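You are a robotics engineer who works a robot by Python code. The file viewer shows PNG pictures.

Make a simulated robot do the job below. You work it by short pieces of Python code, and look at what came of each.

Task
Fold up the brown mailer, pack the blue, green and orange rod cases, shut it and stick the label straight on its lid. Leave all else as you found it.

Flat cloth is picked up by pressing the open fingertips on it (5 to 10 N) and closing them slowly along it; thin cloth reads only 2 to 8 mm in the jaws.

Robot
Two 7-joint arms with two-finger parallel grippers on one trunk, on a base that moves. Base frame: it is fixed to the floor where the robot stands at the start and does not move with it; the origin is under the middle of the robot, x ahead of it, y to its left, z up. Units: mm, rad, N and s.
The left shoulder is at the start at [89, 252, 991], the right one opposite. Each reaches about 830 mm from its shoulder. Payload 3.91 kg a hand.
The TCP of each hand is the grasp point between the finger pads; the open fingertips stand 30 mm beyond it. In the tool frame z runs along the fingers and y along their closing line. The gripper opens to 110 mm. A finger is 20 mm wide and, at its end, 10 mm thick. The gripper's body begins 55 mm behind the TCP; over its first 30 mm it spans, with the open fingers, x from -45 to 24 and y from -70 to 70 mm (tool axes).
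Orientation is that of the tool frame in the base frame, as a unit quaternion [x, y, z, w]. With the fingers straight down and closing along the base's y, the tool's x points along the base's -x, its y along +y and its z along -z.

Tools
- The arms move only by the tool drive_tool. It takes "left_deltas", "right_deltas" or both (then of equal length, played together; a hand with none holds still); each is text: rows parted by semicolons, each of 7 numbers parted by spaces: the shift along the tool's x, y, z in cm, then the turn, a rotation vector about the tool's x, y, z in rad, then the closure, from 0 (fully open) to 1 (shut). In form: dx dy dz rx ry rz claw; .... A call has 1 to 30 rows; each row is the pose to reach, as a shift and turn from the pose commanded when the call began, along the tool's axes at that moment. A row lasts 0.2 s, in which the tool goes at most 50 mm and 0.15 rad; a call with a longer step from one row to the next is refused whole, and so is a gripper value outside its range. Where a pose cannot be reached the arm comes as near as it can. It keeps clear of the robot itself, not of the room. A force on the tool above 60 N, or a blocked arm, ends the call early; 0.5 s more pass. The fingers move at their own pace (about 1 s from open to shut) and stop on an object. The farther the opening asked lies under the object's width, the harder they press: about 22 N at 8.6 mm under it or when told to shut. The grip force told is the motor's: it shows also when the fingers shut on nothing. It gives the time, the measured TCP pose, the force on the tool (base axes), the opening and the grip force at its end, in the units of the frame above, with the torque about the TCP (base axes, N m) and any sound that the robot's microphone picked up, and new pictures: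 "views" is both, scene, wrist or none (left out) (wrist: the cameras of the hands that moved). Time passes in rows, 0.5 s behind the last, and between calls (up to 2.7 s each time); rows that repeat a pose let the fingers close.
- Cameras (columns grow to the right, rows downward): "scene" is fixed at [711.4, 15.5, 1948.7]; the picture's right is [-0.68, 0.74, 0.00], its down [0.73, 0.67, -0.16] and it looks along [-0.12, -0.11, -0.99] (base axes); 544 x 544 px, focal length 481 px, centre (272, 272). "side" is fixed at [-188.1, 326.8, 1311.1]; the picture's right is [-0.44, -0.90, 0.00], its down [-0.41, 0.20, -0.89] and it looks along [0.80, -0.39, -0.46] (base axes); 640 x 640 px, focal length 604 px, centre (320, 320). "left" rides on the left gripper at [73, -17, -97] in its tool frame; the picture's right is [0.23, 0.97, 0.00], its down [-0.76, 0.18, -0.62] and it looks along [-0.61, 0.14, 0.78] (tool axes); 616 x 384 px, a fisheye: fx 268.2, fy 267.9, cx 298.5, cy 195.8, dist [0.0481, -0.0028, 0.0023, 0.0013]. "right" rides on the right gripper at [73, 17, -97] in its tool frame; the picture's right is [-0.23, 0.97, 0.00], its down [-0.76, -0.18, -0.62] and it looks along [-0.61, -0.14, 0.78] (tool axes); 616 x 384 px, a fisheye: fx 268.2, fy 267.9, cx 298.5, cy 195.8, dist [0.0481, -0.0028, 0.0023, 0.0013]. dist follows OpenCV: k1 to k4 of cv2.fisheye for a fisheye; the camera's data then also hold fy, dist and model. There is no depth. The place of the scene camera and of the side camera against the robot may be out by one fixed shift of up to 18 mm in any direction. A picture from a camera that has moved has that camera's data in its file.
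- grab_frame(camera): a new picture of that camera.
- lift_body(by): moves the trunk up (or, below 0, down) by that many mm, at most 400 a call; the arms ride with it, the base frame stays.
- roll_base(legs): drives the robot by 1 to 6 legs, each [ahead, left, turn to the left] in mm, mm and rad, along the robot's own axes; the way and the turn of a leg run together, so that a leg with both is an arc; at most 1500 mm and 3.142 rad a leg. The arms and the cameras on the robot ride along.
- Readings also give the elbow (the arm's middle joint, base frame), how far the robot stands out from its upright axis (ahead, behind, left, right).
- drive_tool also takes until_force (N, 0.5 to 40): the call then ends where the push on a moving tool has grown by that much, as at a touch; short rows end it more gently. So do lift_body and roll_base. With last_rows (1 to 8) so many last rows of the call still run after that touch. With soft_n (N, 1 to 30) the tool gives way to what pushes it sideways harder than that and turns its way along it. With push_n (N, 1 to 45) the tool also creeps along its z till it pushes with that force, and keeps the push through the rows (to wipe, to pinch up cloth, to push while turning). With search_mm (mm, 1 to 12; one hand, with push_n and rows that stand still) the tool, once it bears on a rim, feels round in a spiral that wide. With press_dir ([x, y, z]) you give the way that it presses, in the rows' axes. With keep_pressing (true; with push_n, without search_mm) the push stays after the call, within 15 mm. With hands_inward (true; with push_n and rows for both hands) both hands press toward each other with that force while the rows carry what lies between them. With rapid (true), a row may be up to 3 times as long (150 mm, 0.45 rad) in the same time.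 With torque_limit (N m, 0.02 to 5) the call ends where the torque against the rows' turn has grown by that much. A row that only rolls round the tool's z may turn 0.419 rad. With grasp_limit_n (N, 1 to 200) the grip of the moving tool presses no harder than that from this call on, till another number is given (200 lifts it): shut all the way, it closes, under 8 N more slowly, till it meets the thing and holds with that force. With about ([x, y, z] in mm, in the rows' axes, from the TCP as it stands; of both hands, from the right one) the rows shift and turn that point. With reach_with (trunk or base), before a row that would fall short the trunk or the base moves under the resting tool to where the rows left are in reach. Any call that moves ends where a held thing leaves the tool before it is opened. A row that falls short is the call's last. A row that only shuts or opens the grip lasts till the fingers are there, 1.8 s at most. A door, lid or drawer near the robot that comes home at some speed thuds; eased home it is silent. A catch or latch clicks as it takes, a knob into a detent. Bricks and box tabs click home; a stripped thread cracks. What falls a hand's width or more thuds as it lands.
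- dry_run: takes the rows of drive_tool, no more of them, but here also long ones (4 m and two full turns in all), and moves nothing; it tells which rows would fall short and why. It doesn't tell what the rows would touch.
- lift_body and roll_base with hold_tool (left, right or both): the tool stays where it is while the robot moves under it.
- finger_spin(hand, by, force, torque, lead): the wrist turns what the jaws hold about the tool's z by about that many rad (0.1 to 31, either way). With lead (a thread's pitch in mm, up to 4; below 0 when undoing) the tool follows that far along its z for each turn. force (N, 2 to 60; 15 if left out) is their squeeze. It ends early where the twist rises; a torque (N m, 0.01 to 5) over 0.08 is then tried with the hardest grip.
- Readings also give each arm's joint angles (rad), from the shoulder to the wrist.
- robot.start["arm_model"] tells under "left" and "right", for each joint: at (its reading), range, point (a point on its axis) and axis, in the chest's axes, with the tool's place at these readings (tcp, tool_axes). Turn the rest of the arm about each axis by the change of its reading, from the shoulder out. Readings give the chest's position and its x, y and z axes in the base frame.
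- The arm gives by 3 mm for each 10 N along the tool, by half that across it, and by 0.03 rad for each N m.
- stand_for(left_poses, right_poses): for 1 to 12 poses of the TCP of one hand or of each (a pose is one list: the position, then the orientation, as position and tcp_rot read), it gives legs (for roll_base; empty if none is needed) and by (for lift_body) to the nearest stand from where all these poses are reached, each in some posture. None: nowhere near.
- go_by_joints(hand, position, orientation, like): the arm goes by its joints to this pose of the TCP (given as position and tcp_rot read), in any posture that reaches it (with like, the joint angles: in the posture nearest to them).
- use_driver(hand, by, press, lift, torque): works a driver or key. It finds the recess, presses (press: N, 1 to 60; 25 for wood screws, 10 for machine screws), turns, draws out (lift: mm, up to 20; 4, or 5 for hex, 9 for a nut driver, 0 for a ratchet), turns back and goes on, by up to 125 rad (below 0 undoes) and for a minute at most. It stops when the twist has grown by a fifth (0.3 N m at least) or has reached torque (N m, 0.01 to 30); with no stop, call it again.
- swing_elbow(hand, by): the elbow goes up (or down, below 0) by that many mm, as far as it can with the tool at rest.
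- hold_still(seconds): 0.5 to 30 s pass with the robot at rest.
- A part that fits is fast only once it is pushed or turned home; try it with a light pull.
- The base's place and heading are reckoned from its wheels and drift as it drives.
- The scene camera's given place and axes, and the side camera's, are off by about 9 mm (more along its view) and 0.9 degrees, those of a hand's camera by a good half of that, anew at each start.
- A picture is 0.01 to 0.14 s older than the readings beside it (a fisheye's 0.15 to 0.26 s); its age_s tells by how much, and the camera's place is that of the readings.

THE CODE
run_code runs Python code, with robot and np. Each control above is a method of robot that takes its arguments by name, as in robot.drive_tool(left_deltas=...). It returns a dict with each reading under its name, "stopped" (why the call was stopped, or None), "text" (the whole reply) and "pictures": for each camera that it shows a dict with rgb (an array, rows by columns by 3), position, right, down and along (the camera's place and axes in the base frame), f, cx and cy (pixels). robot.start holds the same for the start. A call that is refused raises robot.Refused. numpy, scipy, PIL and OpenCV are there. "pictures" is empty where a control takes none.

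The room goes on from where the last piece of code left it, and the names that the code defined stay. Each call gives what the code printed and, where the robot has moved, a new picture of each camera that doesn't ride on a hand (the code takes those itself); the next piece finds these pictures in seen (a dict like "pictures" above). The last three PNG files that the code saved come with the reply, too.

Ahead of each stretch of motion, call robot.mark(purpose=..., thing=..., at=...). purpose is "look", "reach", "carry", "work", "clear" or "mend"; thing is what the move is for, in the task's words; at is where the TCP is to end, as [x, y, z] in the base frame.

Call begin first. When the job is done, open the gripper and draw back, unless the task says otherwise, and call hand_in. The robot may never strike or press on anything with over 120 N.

Request:
begin()

```text
The code runs in /workdir/runs/start0.
clock: 0.0
left_position: [487.3, 3.9, 1002.7]
left_tcp_rot: [0.0, 1.0, 0.0, 0.0]
left_force: [-0.2, -0.4, -0.8]
left_ft_torque: [0.0, -0.01, -0.04]
left_opening: 109.9
left_gripper_force: 0.1
left_joint angles: [2.367, 0.143, -1.161, 1.496, 1.716, -2.011, 1.421]
left_elbow: [417.4, 271.9, 1058.7]
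right_position: [353.8, -345.4, 1023.7]
right_tcp_rot: [0.001, 1.0, 0.0, 0.001]
right_force: [0.1, -0.4, 0.1]
right_ft_torque: [0.0, 0.0, 0.02]
right_opening: 109.9
right_gripper_force: 0.1
right_joint angles: [0.604, 2.056, 0.559, 2.149, -0.88, 1.688, -2.374]
right_elbow: [122.6, -539.6, 1158.1]
trunk travel left (down, up): [-250.0, 264.0]
robot x, y, heading: [1.8, 0.3, 0.005]
stands out: [535.0, 321.0, 343.0, 619.0]
chest position: [72.9, 0.5, 1002.9]
chest axes: [[0.8068, 0.0, -0.5908], [0.0, 1.0, 0.0], [0.5908, 0.0, 0.8068]]
at 0 s; pictures: scene, side
```

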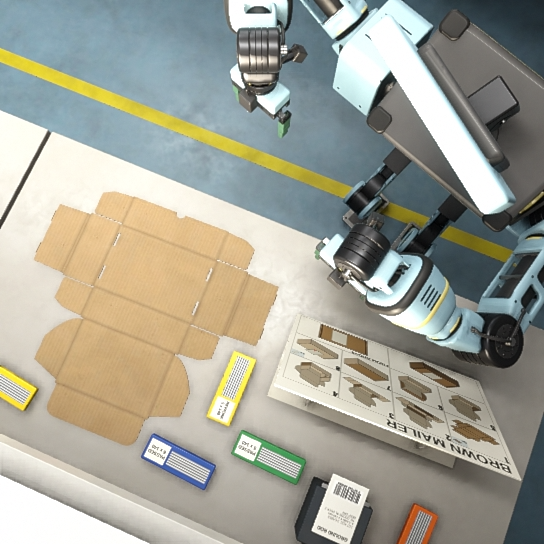

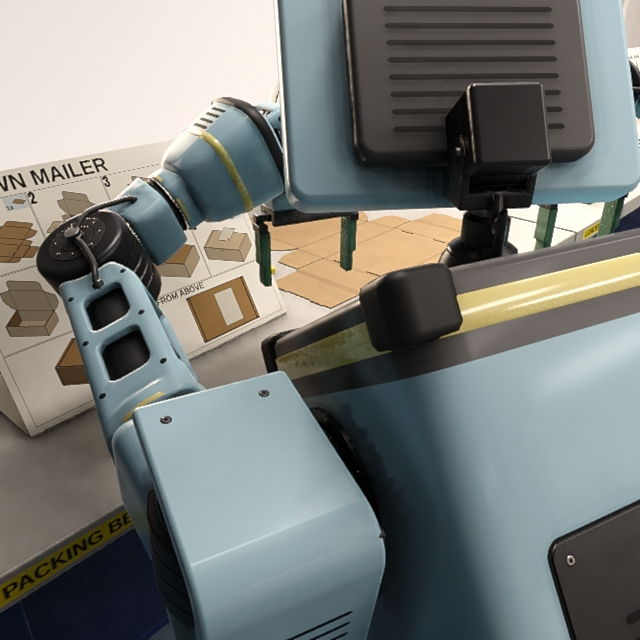

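```python
import numpy as np, cv2, json
from PIL import Image
print(robot.start.keys())
for k,v in robot.start.items():
    if k not in('pictures','text'): print(k, v)
P={}
for c in ['scene','side','left','right']:
    r=robot.grab_frame(camera=c)
    print(r.keys())
    p=r['pictures'][c]; P[c]=p
    print(c,{k:v for k,v in p.items() if k!='rgb'})
    Image.fromarray(p['rgb']).save(f'{c}0.png')
im=Image.fromarray(P['scene']['rgb']).resize((1632,1632),Image.LANCZOS); im.save('scene_big.png')
Image.fromarray(P['left']['rgb']).resize((1232,768),Image.LANCZOS).save('l.png')
Image.fromarray(P['right']['rgb']).resize((1232,768),Image.LANCZOS).save('r.png')
```

```text
dict_keys(['stopped', 'text', 'clock', 'left_position', 'left_tcp_rot', 'left_force', 'left_ft_torque', 'left_opening', 'left_gripper_force', 'left_joint angles', 'left_elbow', 'right_position', 'right_tcp_rot', 'right_force', 'right_ft_torque', 'right_opening', 'right_gripper_force', 'right_joint angles', 'right_elbow', 'trunk travel left (down, up)', 'robot x, y, heading', 'stands out', 'chest position', 'chest axes', 'pictures', 'arm_model'])
stopped None
clock 0.0
left_position [487.3, 3.9, 1002.7]
left_tcp_rot [0.0, 1.0, 0.0, 0.0]
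left_force [-0.2, -0.4, -0.8]
left_ft_torque [0.0, -0.01, -0.04]
left_opening 109.9
left_gripper_force 0.1
left_joint angles [2.367, 0.143, -1.161, 1.496, 1.716, -2.011, 1.421]
left_elbow [417.4, 271.9, 1058.7]
right_position [353.8, -345.4, 1023.7]
right_tcp_rot [0.001, 1.0, 0.0, 0.001]
right_force [0.1, -0.4, 0.1]
right_ft_torque [0.0, 0.0, 0.02]
right_opening 109.9
right_gripper_force 0.1
right_joint angles [0.604, 2.056, 0.559, 2.149, -0.88, 1.688, -2.374]
right_elbow [122.6, -539.6, 1158.1]
trunk travel left (down, up) [-250.0, 264.0]
robot x, y, heading [1.8, 0.3, 0.005]
stands out [535.0, 321.0, 343.0, 619.0]
chest position [72.9, 0.5, 1002.9]
chest axes [[0.8068, 0.0, -0.5908], [0.0, 1.0, 0.0], [0.5908, 0.0, 0.8068]]
arm_model {'left': {'at': [2.36702, 0.14347, -1.16152, 1.4954, 1.71583, -2.0101, 1.42017], 'range': [[-1.15192, 2.96706], [-0.40143, 2.56563], [-2.56563, 2.56563], [0.03491, 2.51327], [-2.86234, 2.86234], [-2.00713, 2.00713], [-3.00197, 3.00197]], 'point': [[20.0, 182.0, 0.0], [20.0, 252.0, 0.0], [89.1, 266.3, 70.6], [244.6, 272.3, 246.6], [252.0, 190.7, 308.6], [222.7, 3.8, 397.2], [255.2, 3.8, 352.8]], 'axis': [[0.0, -1.0, 0.0], [-0.7147, 0.0, 0.6994], [-0.6922, -0.1429, -0.7074], [0.6955, -0.3939, -0.601], [0.1401, 0.8946, -0.4243], [-0.7979, -0.1517, -0.5833], [-0.5902, -0.0001, 0.8073]], 'slides': [False, False, False, False, False, False, False], 'tcp': [334.8, 3.8, 243.9], 'tool_axes': [[-0.8073, -0.0017, -0.5902], [-0.0014, 1.0, -0.0009], [0.5902, 0.0001, -0.8073]]}, 'right': {'at': [0.60441, 2.056, 0.55833, 2.14885, -0.87965, 1.68826, -2.37382], 'range': [[-1.15192, 2.96706], [-0.40143, 2.56563], [-2.56563, 2.56563], [0.03491, 2.51327], [-2.86234, 2.86234], [-2.00713, 2.00713], [-3.00197, 3.00197]], 'point': [[20.0, -182.0, 0.0], [20.0, -252.0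, 0.0], [-6.5, -340.3, 38.3], [-55.3, -539.0, 153.8], [-5.1, -489.3, 228.4], [100.7, -345.1, 336.4], [133.2, -345.1, 292.1]], 'axis': [[0.0, -1.0, 0.0], [-0.8229, 0.0, -0.5682], [-0.265, -0.8846, 0.3838], [-0.8623, 0.3956, 0.3163], [0.5062, 0.6903, 0.5169], [-0.5603, 0.7189, -0.4114], [0.5918, 0.0, -0.8061]], 'slides': [False, False, False, False, False, False, False], 'tcp': [213.1, -345.1, 183.3], 'tool_axes': [[-0.8061, -0.0007, -0.5918], [-0.0005, 1.0, -0.0004], [0.5918, 0.0, -0.8061]]}}
dict_keys(['stopped', 'text', 'taken', 'pictures'])
scene {'position': array([ 711.4,   15.5, 1948.7]), 'right': array([-0.6757,  0.7372,  0.    ]), 'down': array([ 0.7273,  0.6666, -0.1633]), 'along': array([-0.1204, -0.1103, -0.9866]), 'f': 480.6, 'cx': 272.0, 'cy': 272.0, 'age_s': 0.079}
dict_keys(['stopped', 'text', 'taken', 'pictures'])
side {'position': array([-188.1,  326.8, 1311.1]), 'right': array([-0.4425, -0.8967,  0.    ]), 'down': array([-0.4116,  0.2031, -0.8884]), 'along': array([ 0.7967, -0.3932, -0.459 ]), 'f': 603.9, 'cx': 320.0, 'cy': 320.0, 'age_s': 0.108}
dict_keys(['stopped', 'text', 'taken', 'pictures'])
left {'position': array([ 413.4,  -12.7, 1099.9]), 'right': array([-0.2277,  0.9738,  0.002 ]), 'down': array([0.7635, 0.1773, 0.6211]), 'along': array([ 0.6044,  0.1429, -0.7838]), 'f': 268.2, 'cx': 298.5, 'cy': 195.8, 'fy': 267.9, 'dist': array([ 0.0481, -0.0028,  0.0023,  0.0013]), 'model': 'fisheye', 'age_s': 0.207}
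dict_keys(['stopped', 'text', 'taken', 'pictures'])
right {'position': array([ 280.4, -329.4, 1123.1]), 'right': array([ 2.275e-01,  9.738e-01, -2.000e-04]), 'down': array([ 0.7609, -0.1776,  0.6241]), 'along': array([ 0.6077, -0.1421, -0.7814]), 'f': 268.2, 'cx': 298.5, 'cy': 195.8, 'fy': 267.9, 'dist': array([ 0.0481, -0.0028,  0.0023,  0.0013]), 'model': 'fisheye', 'age_s': 0.201}
at 0 s; pictures: scene_big.png, l.png, r.png
```

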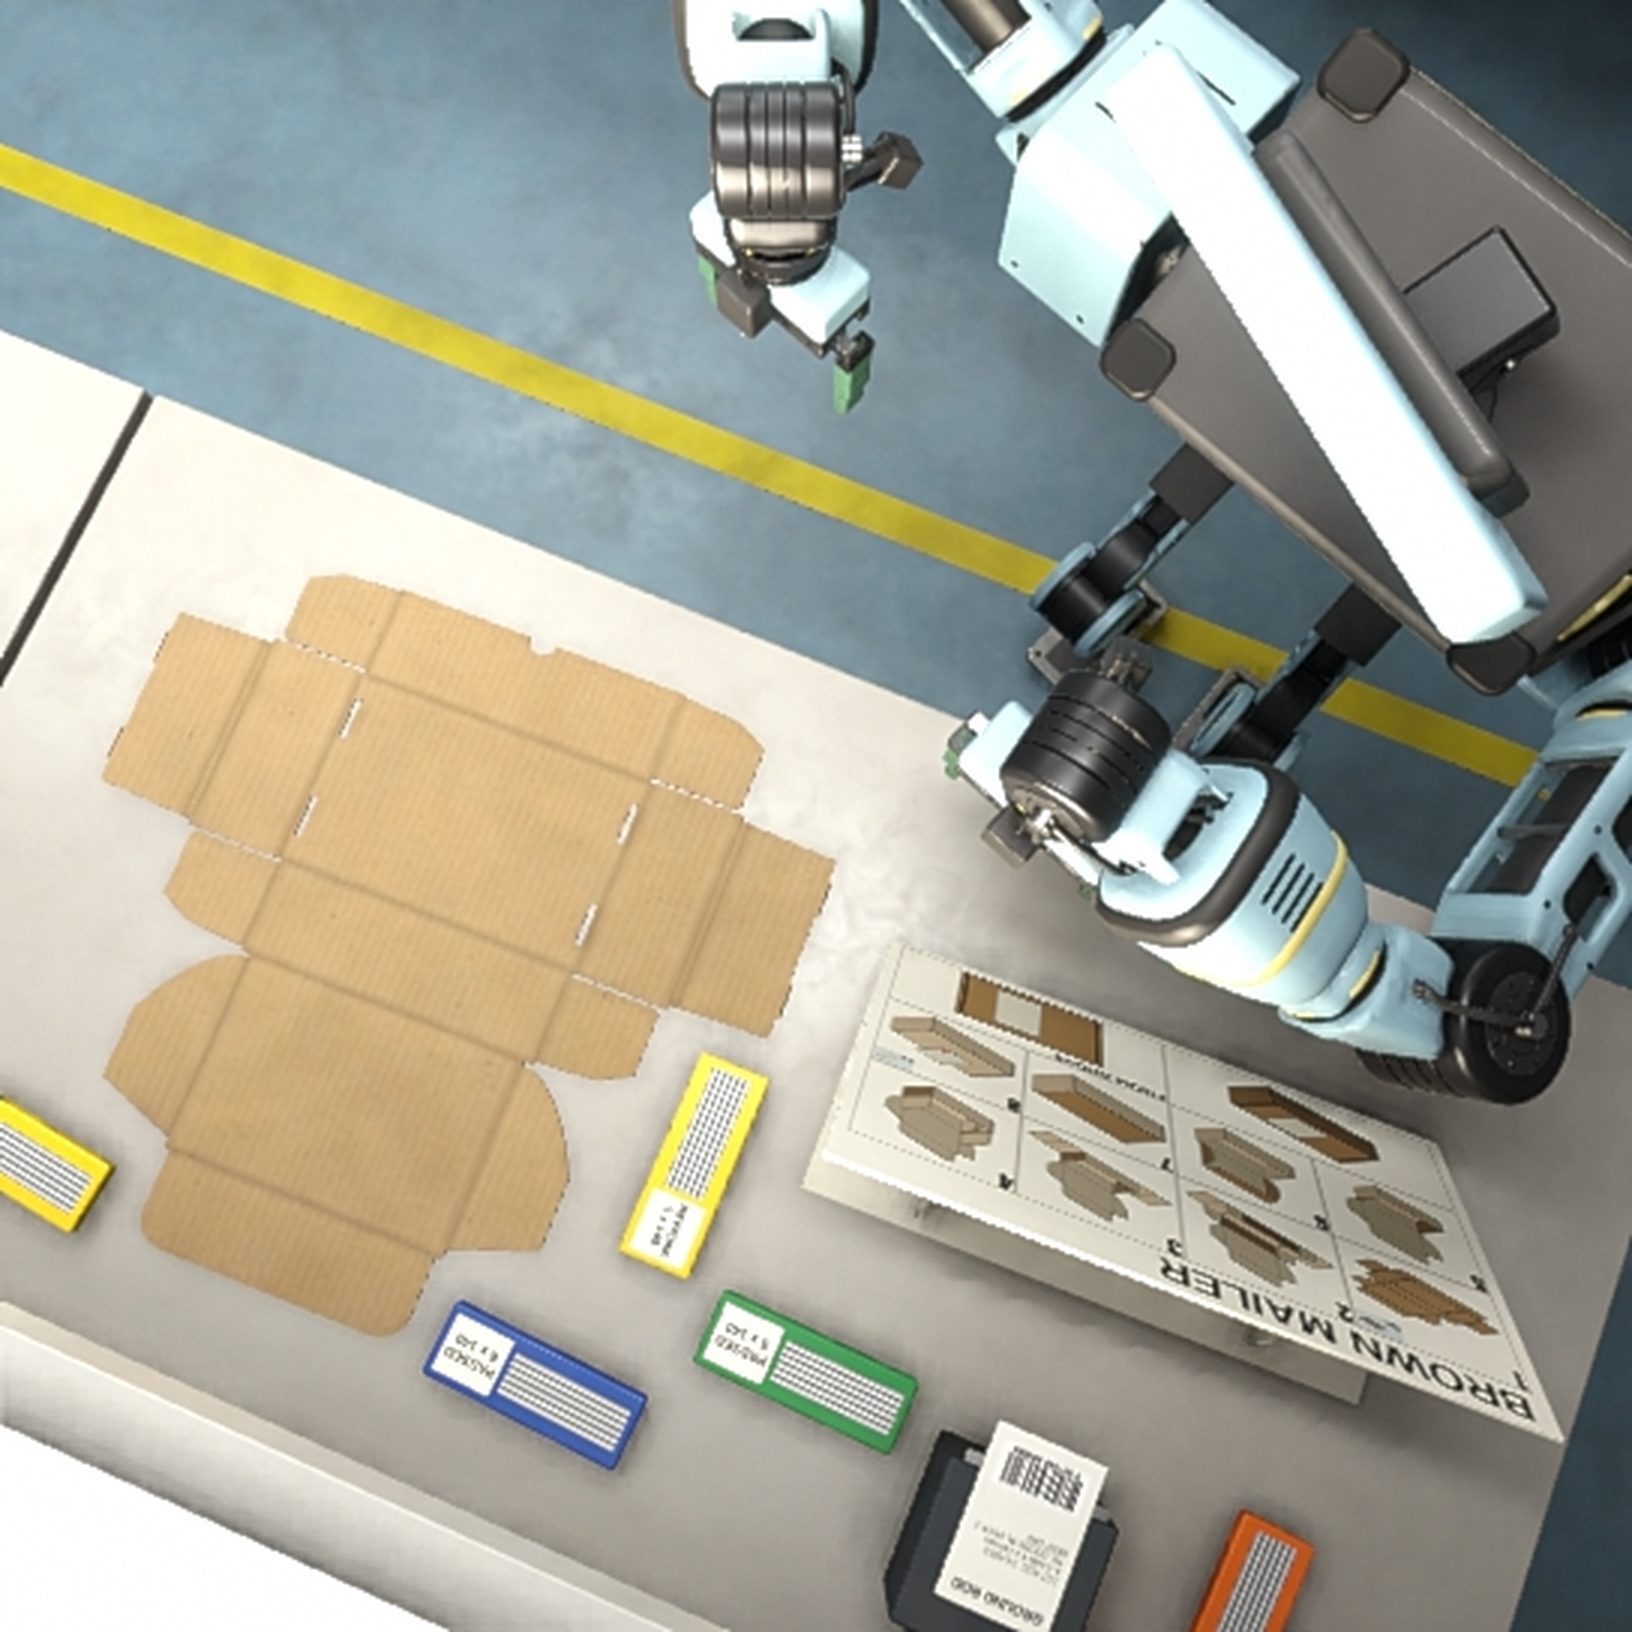

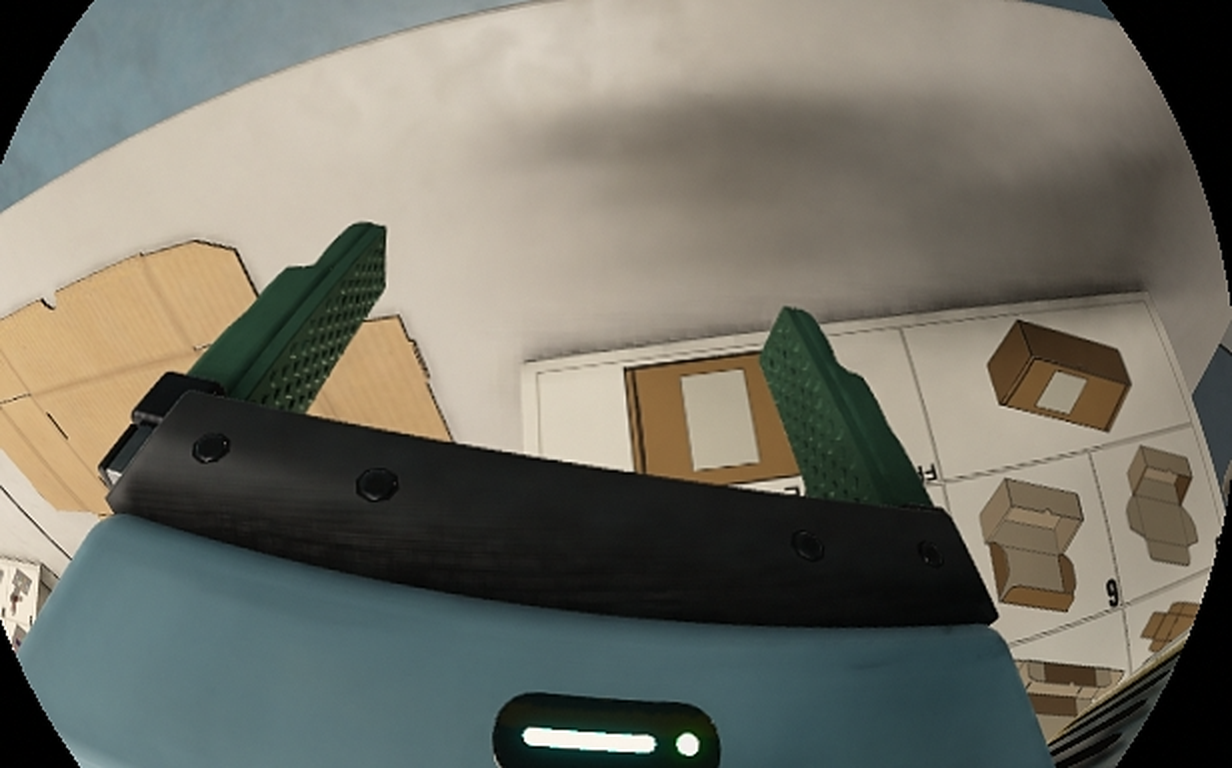

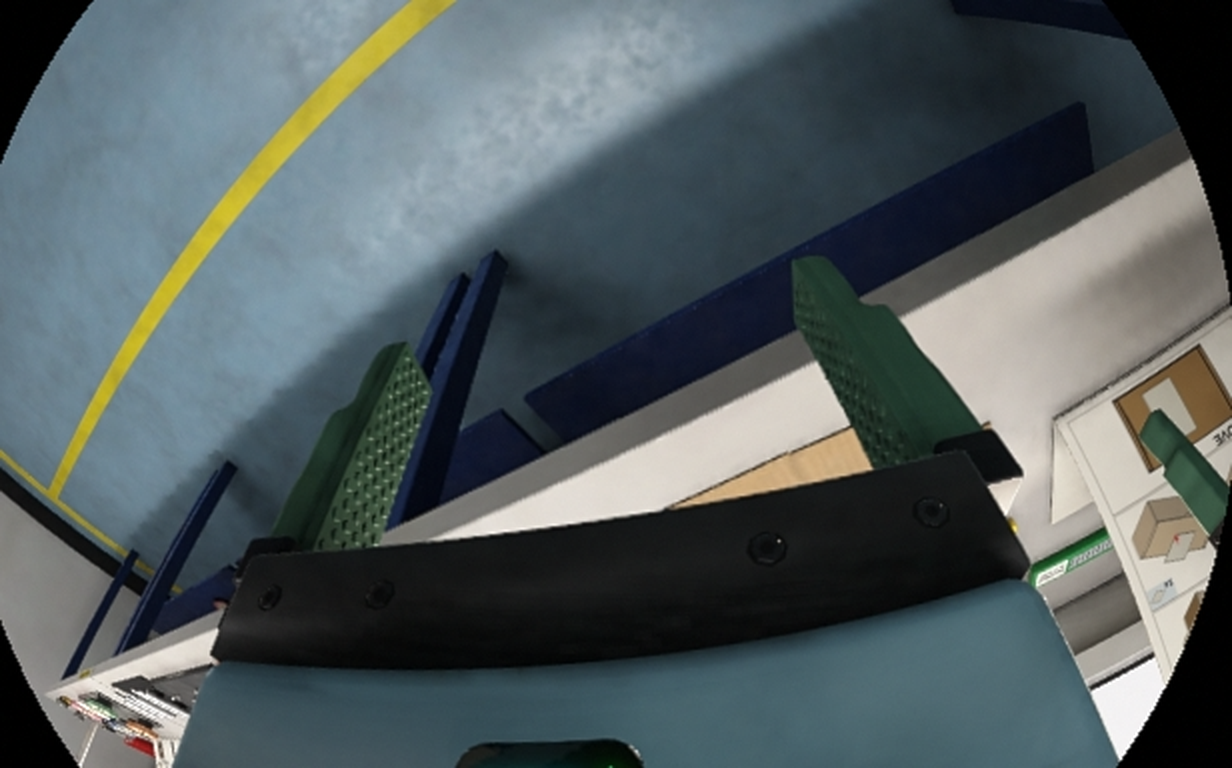

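```python
from scipy.spatial.transform import Rotation as Rot
from scipy.optimize import least_squares
def camR(p): return np.array([p['right'],p['down'],p['along']],float)
def proj(p,X):
    X=np.asarray(X,float); c=(X-p['position'])@camR(p).T
    if p.get('model')=='fisheye':
        r=np.hypot(c[...,0],c[...,1]); th=np.arctan2(r,c[...,2]); k=p['dist']
        td=th*(1+k[0]*th**2+k[1]*th**4+k[2]*th**6+k[3]*th**8)
        s=td/np.maximum(r,1e-9)
        return np.stack([p['cx']+p['f']*s*c[...,0],p['cy']+p['fy']*s*c[...,1]],-1)
    return np.stack([p['cx']+p['f']*c[...,0]/c[...,2],p['cy']+p['f']*c[...,1]/c[...,2]],-1)
def ray(p,uv):
    u,v=uv
    if p.get('model')=='fisheye':
        x=(u-p['cx'])/p['f']; y=(v-p['cy'])/p['fy']; td=np.hypot(x,y); k=p['dist']; th=td
        for _ in range(20):
            f=th*(1+k[0]*th**2+k[1]*th**4+k[2]*th**6+k[3]*th**8)-td
            df=1+3*k[0]*th**2+5*k[1]*th**4+7*k[2]*th**6+9*k[3]*th**8
            th-=f/df
        d=np.array([np.sin(th)*x/max(td,1e-9),np.sin(th)*y/max(td,1e-9),np.cos(th)])
    else:
        d=np.array([(u-p['cx'])/p['f'],(v-p['cy'])/p['f'],1.0])
    d=d@camR(p); return d/np.linalg.norm(d)
def onz(p,uv,z):
    d=ray(p,uv); o=np.array(p['position'],float); return o+d*(z-o[2])/d[2]
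def tri(obs):
    A=np.zeros((3,3)); b=np.zeros(3)
    for p,uv in obs:
        d=ray(p,uv); M=np.eye(3)-np.outer(d,d); A+=M; b+=M@p['position']
    X=np.linalg.solve(A,b)
    return X,[np.round(proj(p,X)-np.array(uv),1) for p,uv in obs]
def avg(cam,n=6):
    fs=[robot.grab_frame(camera=cam)['pictures'][cam] for _ in range(n)]
    p=dict(fs[-1]); p['rgb']=np.mean([f['rgb'].astype(float) for f in fs],0).round().astype(np.uint8); return p
def crop(p,box,s,name):
    im=Image.fromarray(p['rgb']).crop(box); im=im.resize((im.width*s,im.height*s),Image.BICUBIC); im.save(name); return im
def rect(p,O,U,V,w,h,s):
    a,b=np.meshgrid((np.arange(int(w*s))+.5)/s,(np.arange(int(h*s))+.5)/s)
    X=np.asarray(O)+a[...,None]*np.asarray(U)+b[...,None]*np.asarray(V)
    uv=proj(p,X).astype(np.float32)
    return cv2.remap(p['rgb'],uv[...,0]-.5,uv[...,1]-.5,cv2.INTER_CUBIC)
for c in P: P[c]=avg(c)
P0=dict(P)
S,L,D,Rr=P['scene'],P['left'],P['side'],P['right']
pairs=[((834/3,860/3),(401/2,315/2)),((764/3,750/3),(236/2,247/2)),((543/3,653/3),(52/2,308/2)),((897/3,944/3),(523/2,361/2)),((1438/3,1140/3),(1147/2,291/2))]
for a,b in pairs: print(tri([(S,a),(L,b)]))
crop(D,(0,130,320,450),4,'side_c.png')
src=np.float32([[1563,1443],[822,1158],[897,944],[1438,1140]])/3-.5
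dst=np.float32([[0,0],[1400,0],[1400,1000],[0,1000]])
Image.fromarray(cv2.warpPerspective(S['rgb'],cv2.getPerspectiveTransform(src,dst),(1400,1000),flags=cv2.INTER_CUBIC)).save('board.png')
crop(D,(240,190,640,330),4,'side_d.png')
```

```text
(array([589.48224035, -82.5917054 , 834.47169486]), [array([-1.7, -2.7]), array([6. , 2.1])])
(array([ 559.08409063, -181.65680938,  844.65253549]), [array([-0.7, -4.3]), array([7.3, 4.9])])
(array([ 620.60371798, -357.82655291,  854.85474048]), [array([ 0.1, -3.6]), array([4.4, 3.3])])
(array([606.83523572,  -4.42105643, 831.91427483]), [array([-2.9, -2.6]), array([7.3, 1.2])])
(array([434.25185052, 404.68751497, 842.49435802]), [array([ 3.3, -2. ]), array([-4.4,  3.2])])
at 0 s; pictures: side_c.png, board.png, side_d.png
```

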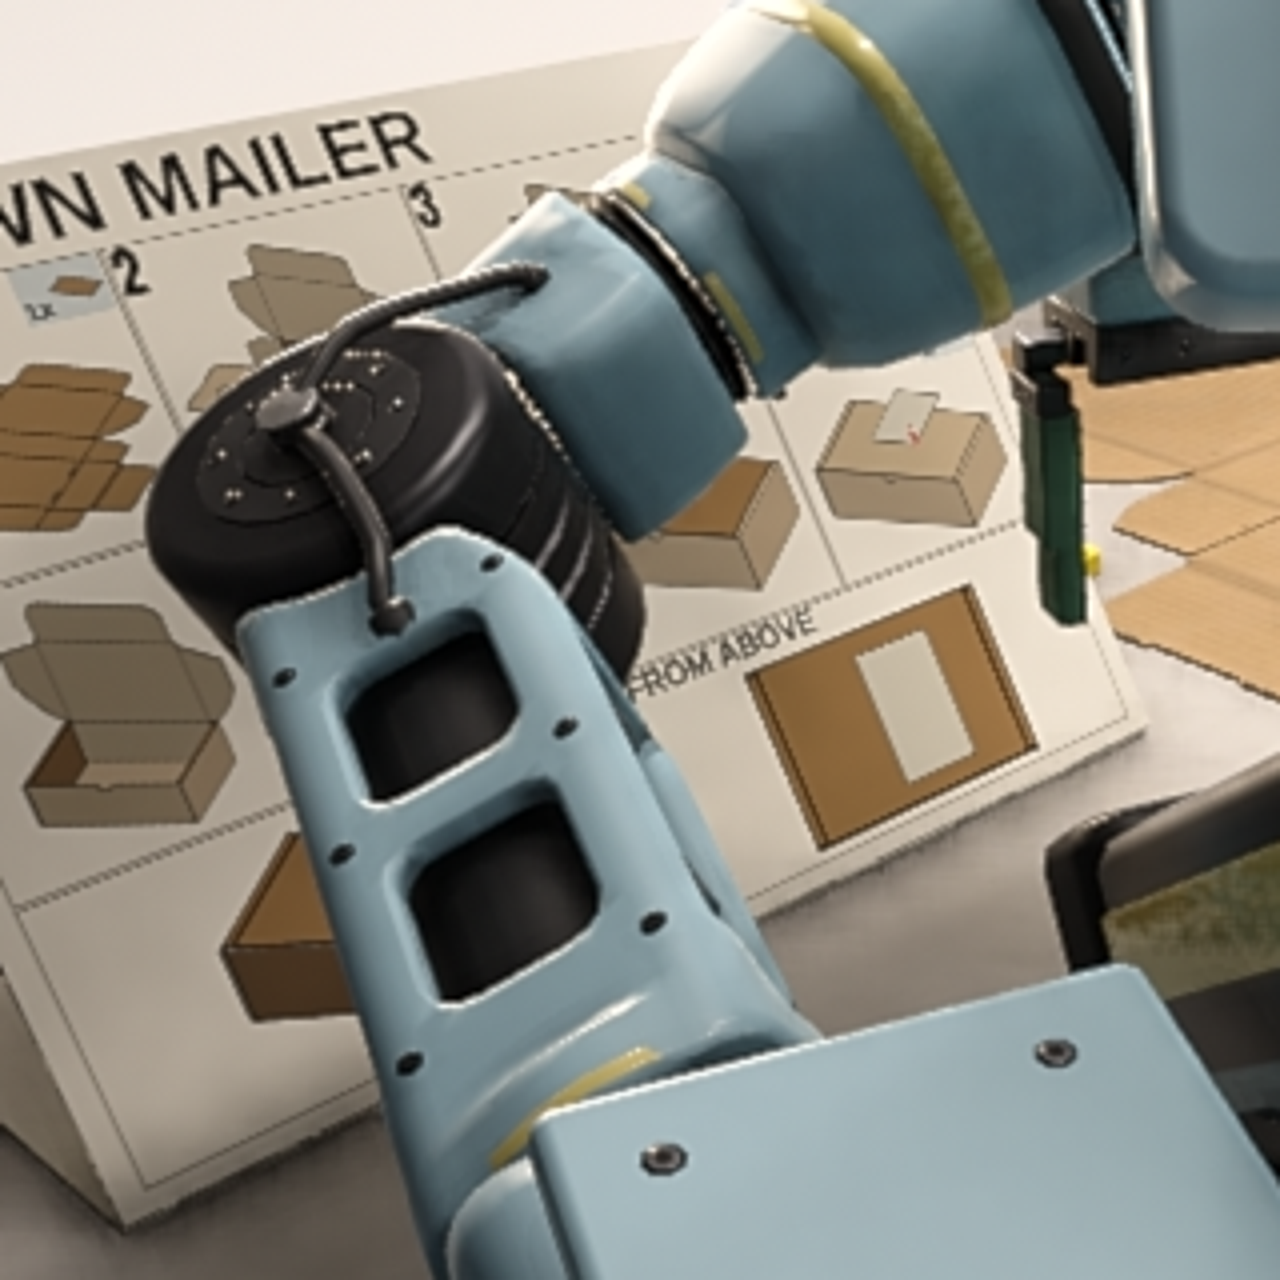

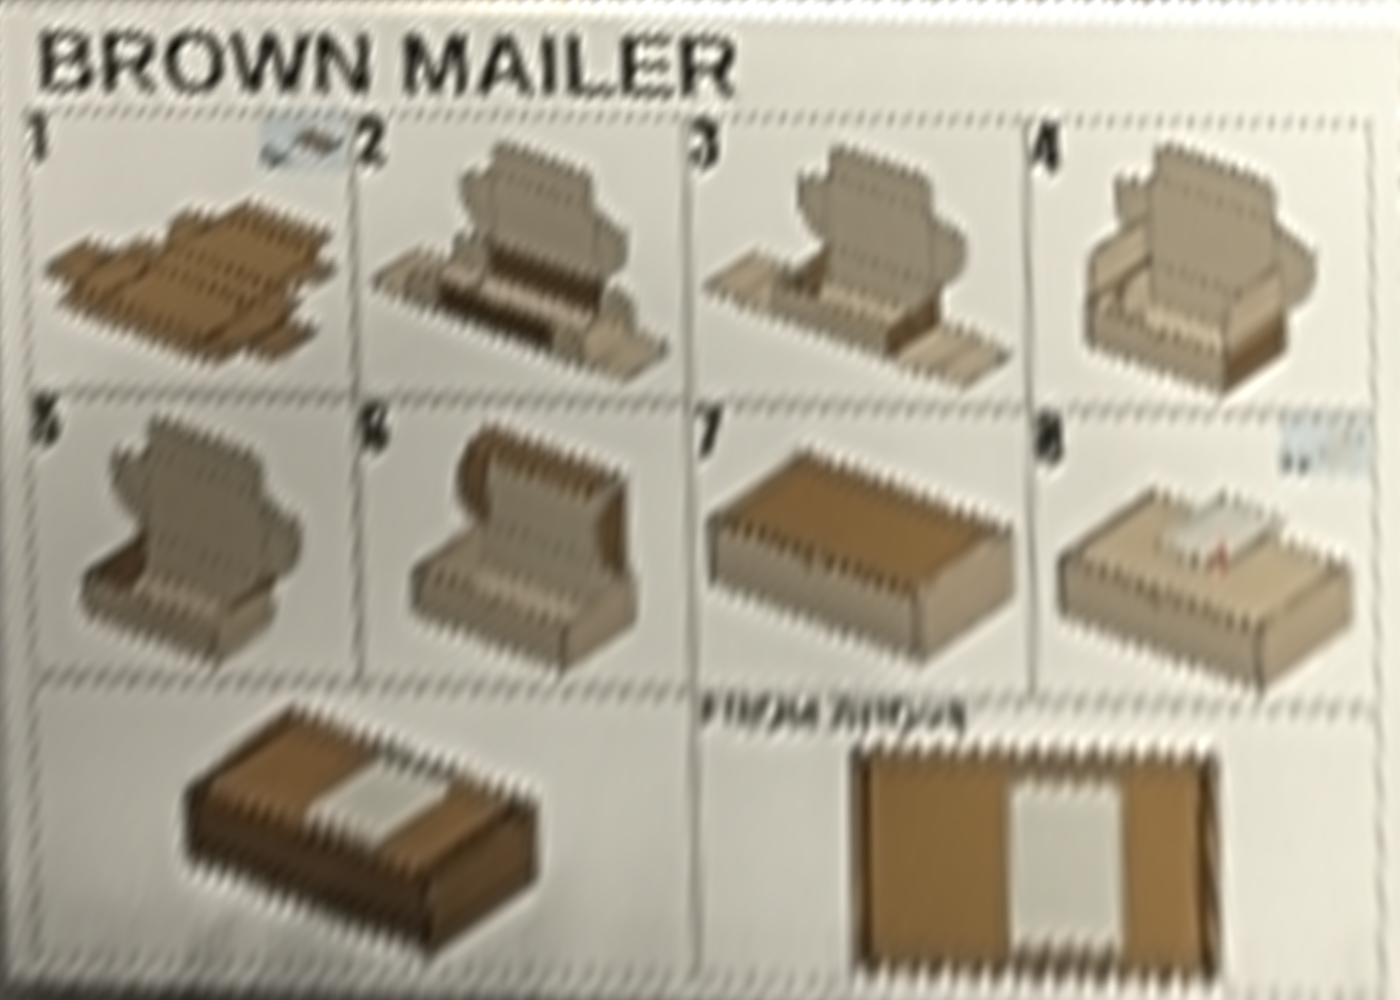

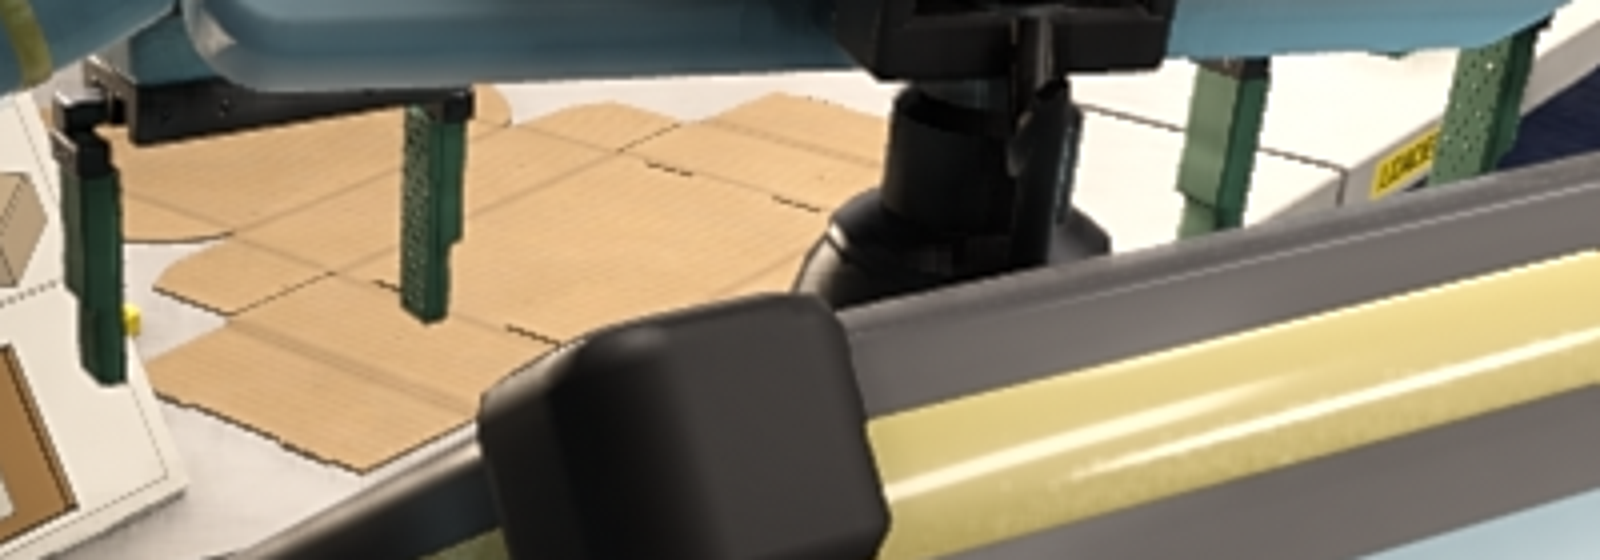

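```python
crop(S,(20,170,170,320),8,'a.png'); crop(S,(150,200,300,380),8,'b.png'); crop(L,(0,100,300,280),5,'c.png')
```

```text
at 0 s; pictures: a.png, b.png, c.png
```

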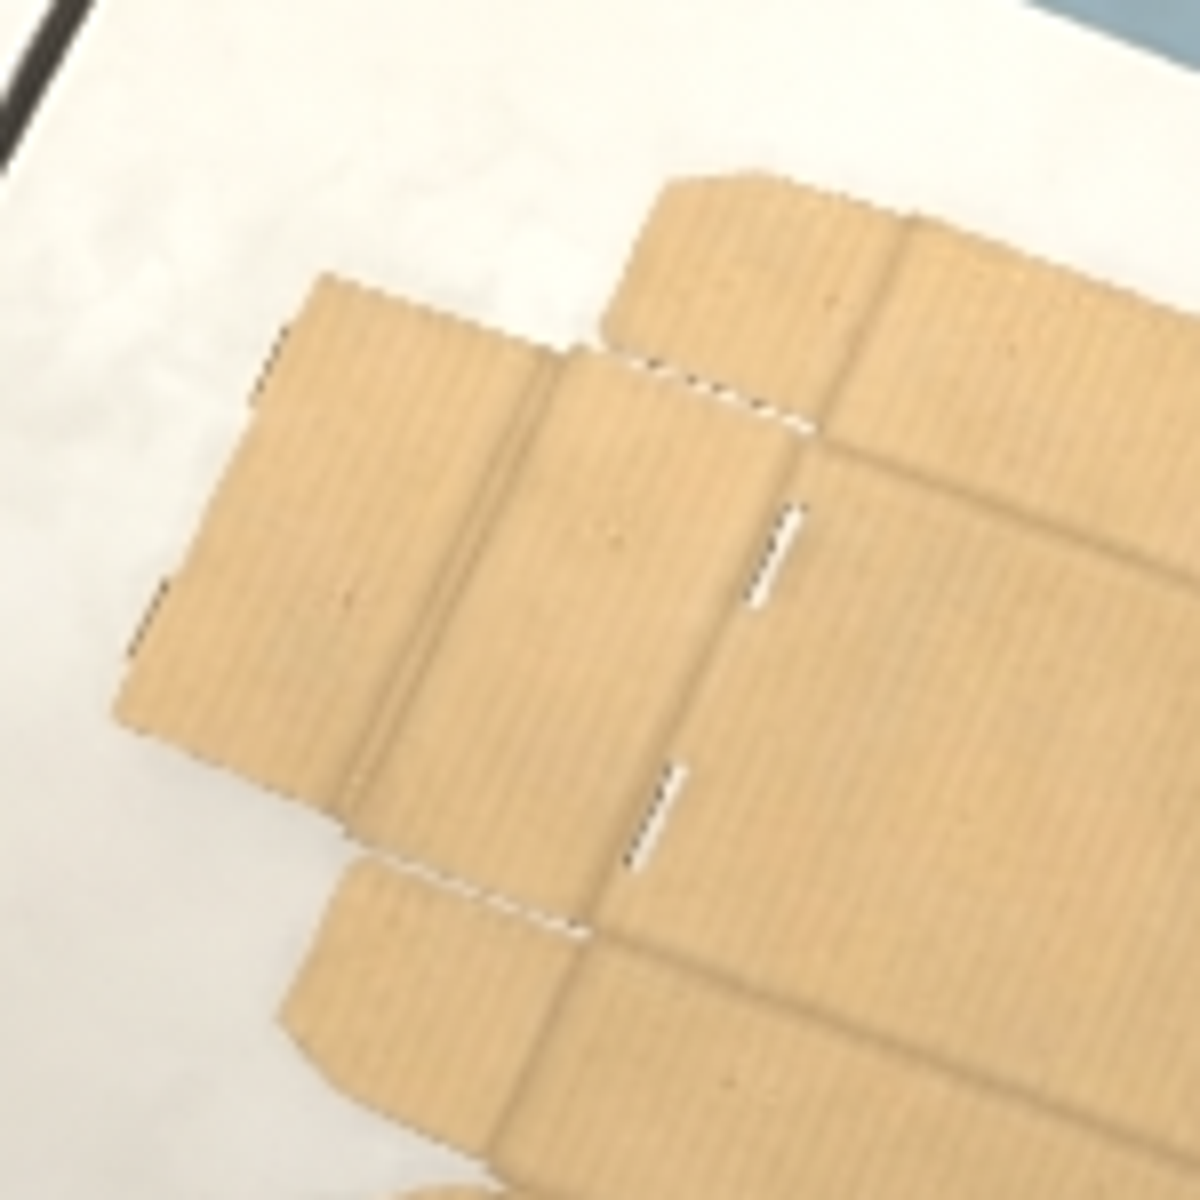

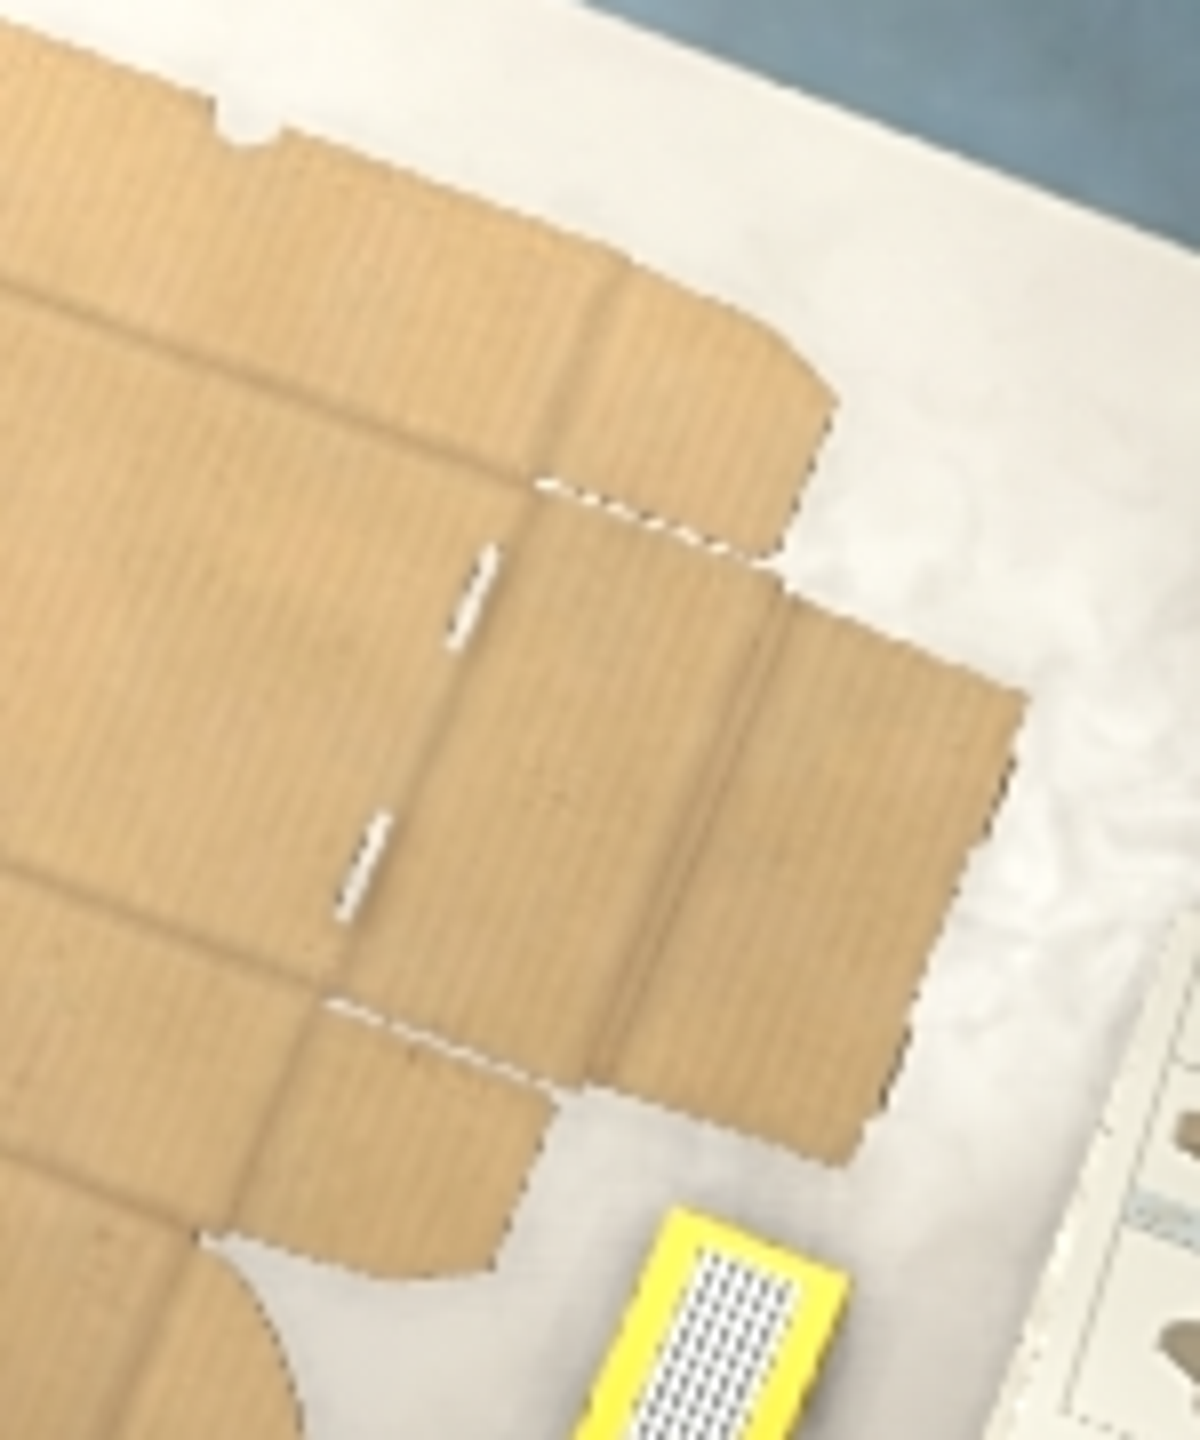

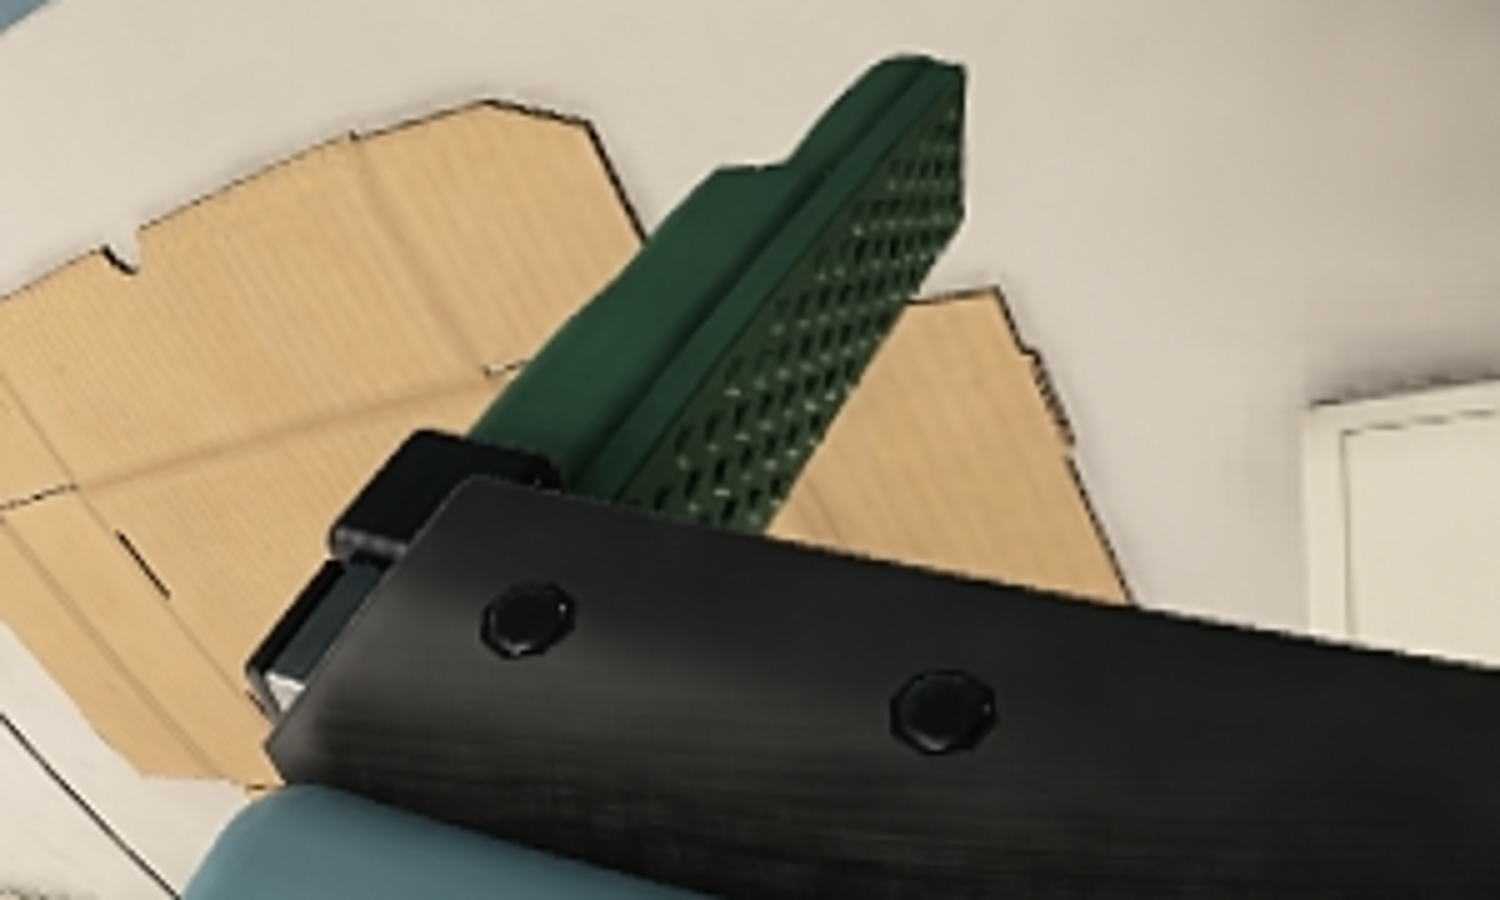

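```python
def A_(u,v): return (20+u/8,170+v/8)
def B_(u,v): return (150+u/8,200+v/8)
def C_(u,v): return (u/5,100+v/5)
def Dd(u,v): return (240+u/4,190+v/4)
def Dc(u,v): return (u/4,130+v/4)
pts=[ # on blank plane
 {'scene':B_(1031,695),'left':C_(996,292),'side':Dd(365,470)},
 {'scene':B_(840,402),'left':C_(588,124)},
 {'scene':B_(625,253),'left':C_(352,134)},
 {'scene':B_(535,483),'left':C_(483,375),'side':Dd(560,344)},
 {'scene':A_(818,432),'left':C_(78,486)},
 {'scene':A_(778,556),'left':C_(143,566),'side':Dd(797,204)},
 {'scene':A_(656,817),'side':Dd(670,168)},
 {'scene':A_(592,935),'side':Dd(617,152)},
 {'scene':A_(112,716),'left':C_(142,775),'side':Dd(775,92)},
 {'scene':B_(474,598),'side':Dd(532,334)},
 {'scene':B_(325,1001),'side':Dd(335,272)},
 {'scene':B_(494,1270),'side':Dd(154,289)},
 {'scene':B_(200,1238),'side':Dd(233,234)},
 {'scene':(897/3,944/3),'left':C_(1305,408),'side':Dc(1148,728)},
 {'scene':(1438/3,1140/3),'left':(1147/2,291/2),'side':Dc(125,1228)},
]
def adj(p,x):
    q=dict(p); Rm=Rot.from_rotvec(x[3:6]).as_matrix()
    q['position']=np.array(p['position'])+x[:3]
    for k in('right','down','along'): q[k]=Rm@np.array(p[k])
    return q
cams=['scene','left','side']; sig={'scene':(9,.012),'left':(3,.007),'side':(9,.012)}
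X0=np.array([onz(S,q['scene'],840)[:2] for q in pts])
def res(x):
    r=[]; cs={c:adj(P0[c],x[6*i:6*i+6]) for i,c in enumerate(cams)}
    for i,c in enumerate(cams): r+=list(x[6*i:6*i+3]/sig[c][0])+list(x[6*i+3:6*i+6]/sig[c][1])
    z=x[18]; XY=x[19:].reshape(-1,2)
    for q,xy in zip(pts,XY):
        for c,uv in q.items(): r+=list((proj(cs[c],[xy[0],xy[1],z])-uv)/0.6)
    return np.array(r)
sol=least_squares(res,np.r_[np.zeros(18),840,X0.ravel()],loss='soft_l1',x_scale='jac')
print(np.round(sol.x[:18].reshape(3,6),4),sol.x[18]); print(np.round(res(sol.x)[18:]*.6,1))
cov=np.linalg.inv(sol.jac.T@sol.jac); print(np.sqrt(np.diag(cov))[:21].round(3))
SC=sol.x[:6]; Sa=adj(S,SC); ZT=sol.x[18]
e1=onz(Sa,(156/3,397/3),ZT); e2=onz(Sa,(1625/3,985/3),ZT); print(e1,e2,np.degrees(np.arctan2(*(e2-e1)[[1,0]])))
for n,uv in dict(FR=A_(818,432),BR=A_(592,935),FL=B_(535,483),BL=B_(325,1001)).items(): print(n,onz(Sa,uv,ZT))
```

```text
[[-2.99240e+00 -9.36960e+00 -3.73710e+00 -5.10000e-03  1.21000e-02
   9.50000e-03]
 [ 1.41380e+00  9.09500e-01  1.10670e+00 -9.40000e-03 -2.10000e-03
  -4.00000e-03]
 [-3.23482e+01 -1.35910e+00 -7.79800e+00  3.90000e-03  4.00000e-03
  -7.00000e-04]] 857.9032635489264
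[ 0.3 -0.3 -0.2 -0.1 -0.6 -0.6  0.2 -0.5  0.   0.2  0.5  0.2 -0.4  0.1
 -0.  -0.   0.4  0.5  8.7  3.3 -0.1  0.3 -0.  -0.3 -0.2  0.2  0.1 -0.4
  0.  -0.  -0.1 -0.1 -0.1  0.3 -0.1 -0.1 -0.1  0.2  0.1  0.7 -0.4 -0.1
  0.1  0.   0.1  0.2  0.2 -0.1 -0.1 -0.4 -0.4 -0.   0.1 -0.1 -0.1 -0.4
  0.1  0.1  0.1 -0.2 -1.2 -1.5  0.4 -0.  -0.1 -0.2 -0.1  0.8 -0.1 -0.2
  0.1  0.3]
[8.7530e+00 8.4570e+00 9.3000e+00 7.0000e-03 8.0000e-03 7.0000e-03
 3.4370e+00 3.0390e+00 3.2250e+00 4.0000e-03 6.0000e-03 6.0000e-03
 1.0159e+01 5.7980e+00 6.1430e+00 4.0000e-03 5.0000e-03 6.0000e-03
 5.0580e+00 4.1430e+00 3.7110e+00]
[ 676.21741008 -745.08768437  857.90326355] [242.10273988 409.85160397 857.90326355] 110.60006657371552
FR [ 719.21574526 -455.70701006  857.90326355]
BR [ 866.05636793 -395.51424425  857.90326355]
FL [ 630.41276183 -233.97133418  857.90326355]
BL [ 777.4090224  -173.39801692  857.90326355]
at 0 s; pictures: none, as the robot has not moved
```

```python
del pts[3]['side']
sol=least_squares(res,np.r_[np.zeros(18),840,X0.ravel()],loss='soft_l1',x_scale='jac')
print(np.round(sol.x[:18].reshape(3,6),4),sol.x[18])
SC=sol.x[:6]; DC=sol.x[12:18]; Sa=adj(S,SC); ZT=sol.x[18]
cs={n:onz(Sa,uv,ZT) for n,uv in dict(FR=A_(818,432),BR=A_(592,935),FL=B_(535,483),BL=B_(325,1001)).items()}
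Cc=np.mean(list(cs.values()),0); vv=(cs['FL']+cs['BL']-cs['FR']-cs['BR']); ang=np.arctan2(vv[1],vv[0])-np.pi/2
print(Cc,np.degrees(ang))
def axes(a): return np.array([np.cos(a),np.sin(a),0]),np.array([-np.sin(a),np.cos(a),0]),np.array([0,0,1.])
U,V,Wz=axes(ang)
def topview(p,C,ang,z,u0,u1,v0,v1,s,name=None,grid=50):
    U,V,_=axes(ang)
    O=np.array([C[0],C[1],z])+u1*U+v1*V
    im=rect(p,O,-V,-U,v1-v0,u1-u0,s).copy()
    ov=im.copy()
    for u in range(int(np.ceil(u0/grid))*grid,int(u1)+1,grid):
        y=int(round((u1-u)*s)); cv2.line(ov,(0,y),(im.shape[1],y),(255,0,0),1); cv2.putText(im,str(u),(2,y-2),0,.45,(255,0,0),1);cv2.putText(ov,str(u),(2,y-2),0,.45,(255,0,0),1)
    for v in range(int(np.ceil(v0/grid))*grid,int(v1)+1,grid):
        x=int(round((v1-v)*s)); cv2.line(ov,(x,0),(x,im.shape[0]),(255,0,0),1); cv2.putText(im,str(v),(x+2,12),0,.45,(255,0,0),1);cv2.putText(ov,str(v),(x+2,12),0,.45,(255,0,0),1)
    im=cv2.addWeighted(im,.7,ov,.3,0)
    if name: Image.fromarray(im).save(name)
    return im
topview(Sa,Cc,ang,ZT,-300,500,-450,900,1.2,'top.png')
topview(Sa,Cc,ang,ZT,-180,400,-290,290,2.5,'top2.png',grid=20)
```

```text
[[-3.31860e+00 -7.37030e+00 -3.94940e+00 -7.10000e-03  1.19000e-02
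   1.08000e-02]
 [ 1.44390e+00  7.01100e-01  1.13650e+00 -1.00000e-02 -2.10000e-03
  -3.60000e-03]
 [-2.89698e+01 -4.42700e-01 -7.92500e+00  1.20000e-03  6.10000e-03
  -1.40000e-03]] 857.9743726290291
[ 748.61438795 -314.91053157  857.97437263] 21.85885024292831
at 0 s; pictures: top.png, top2.png
```

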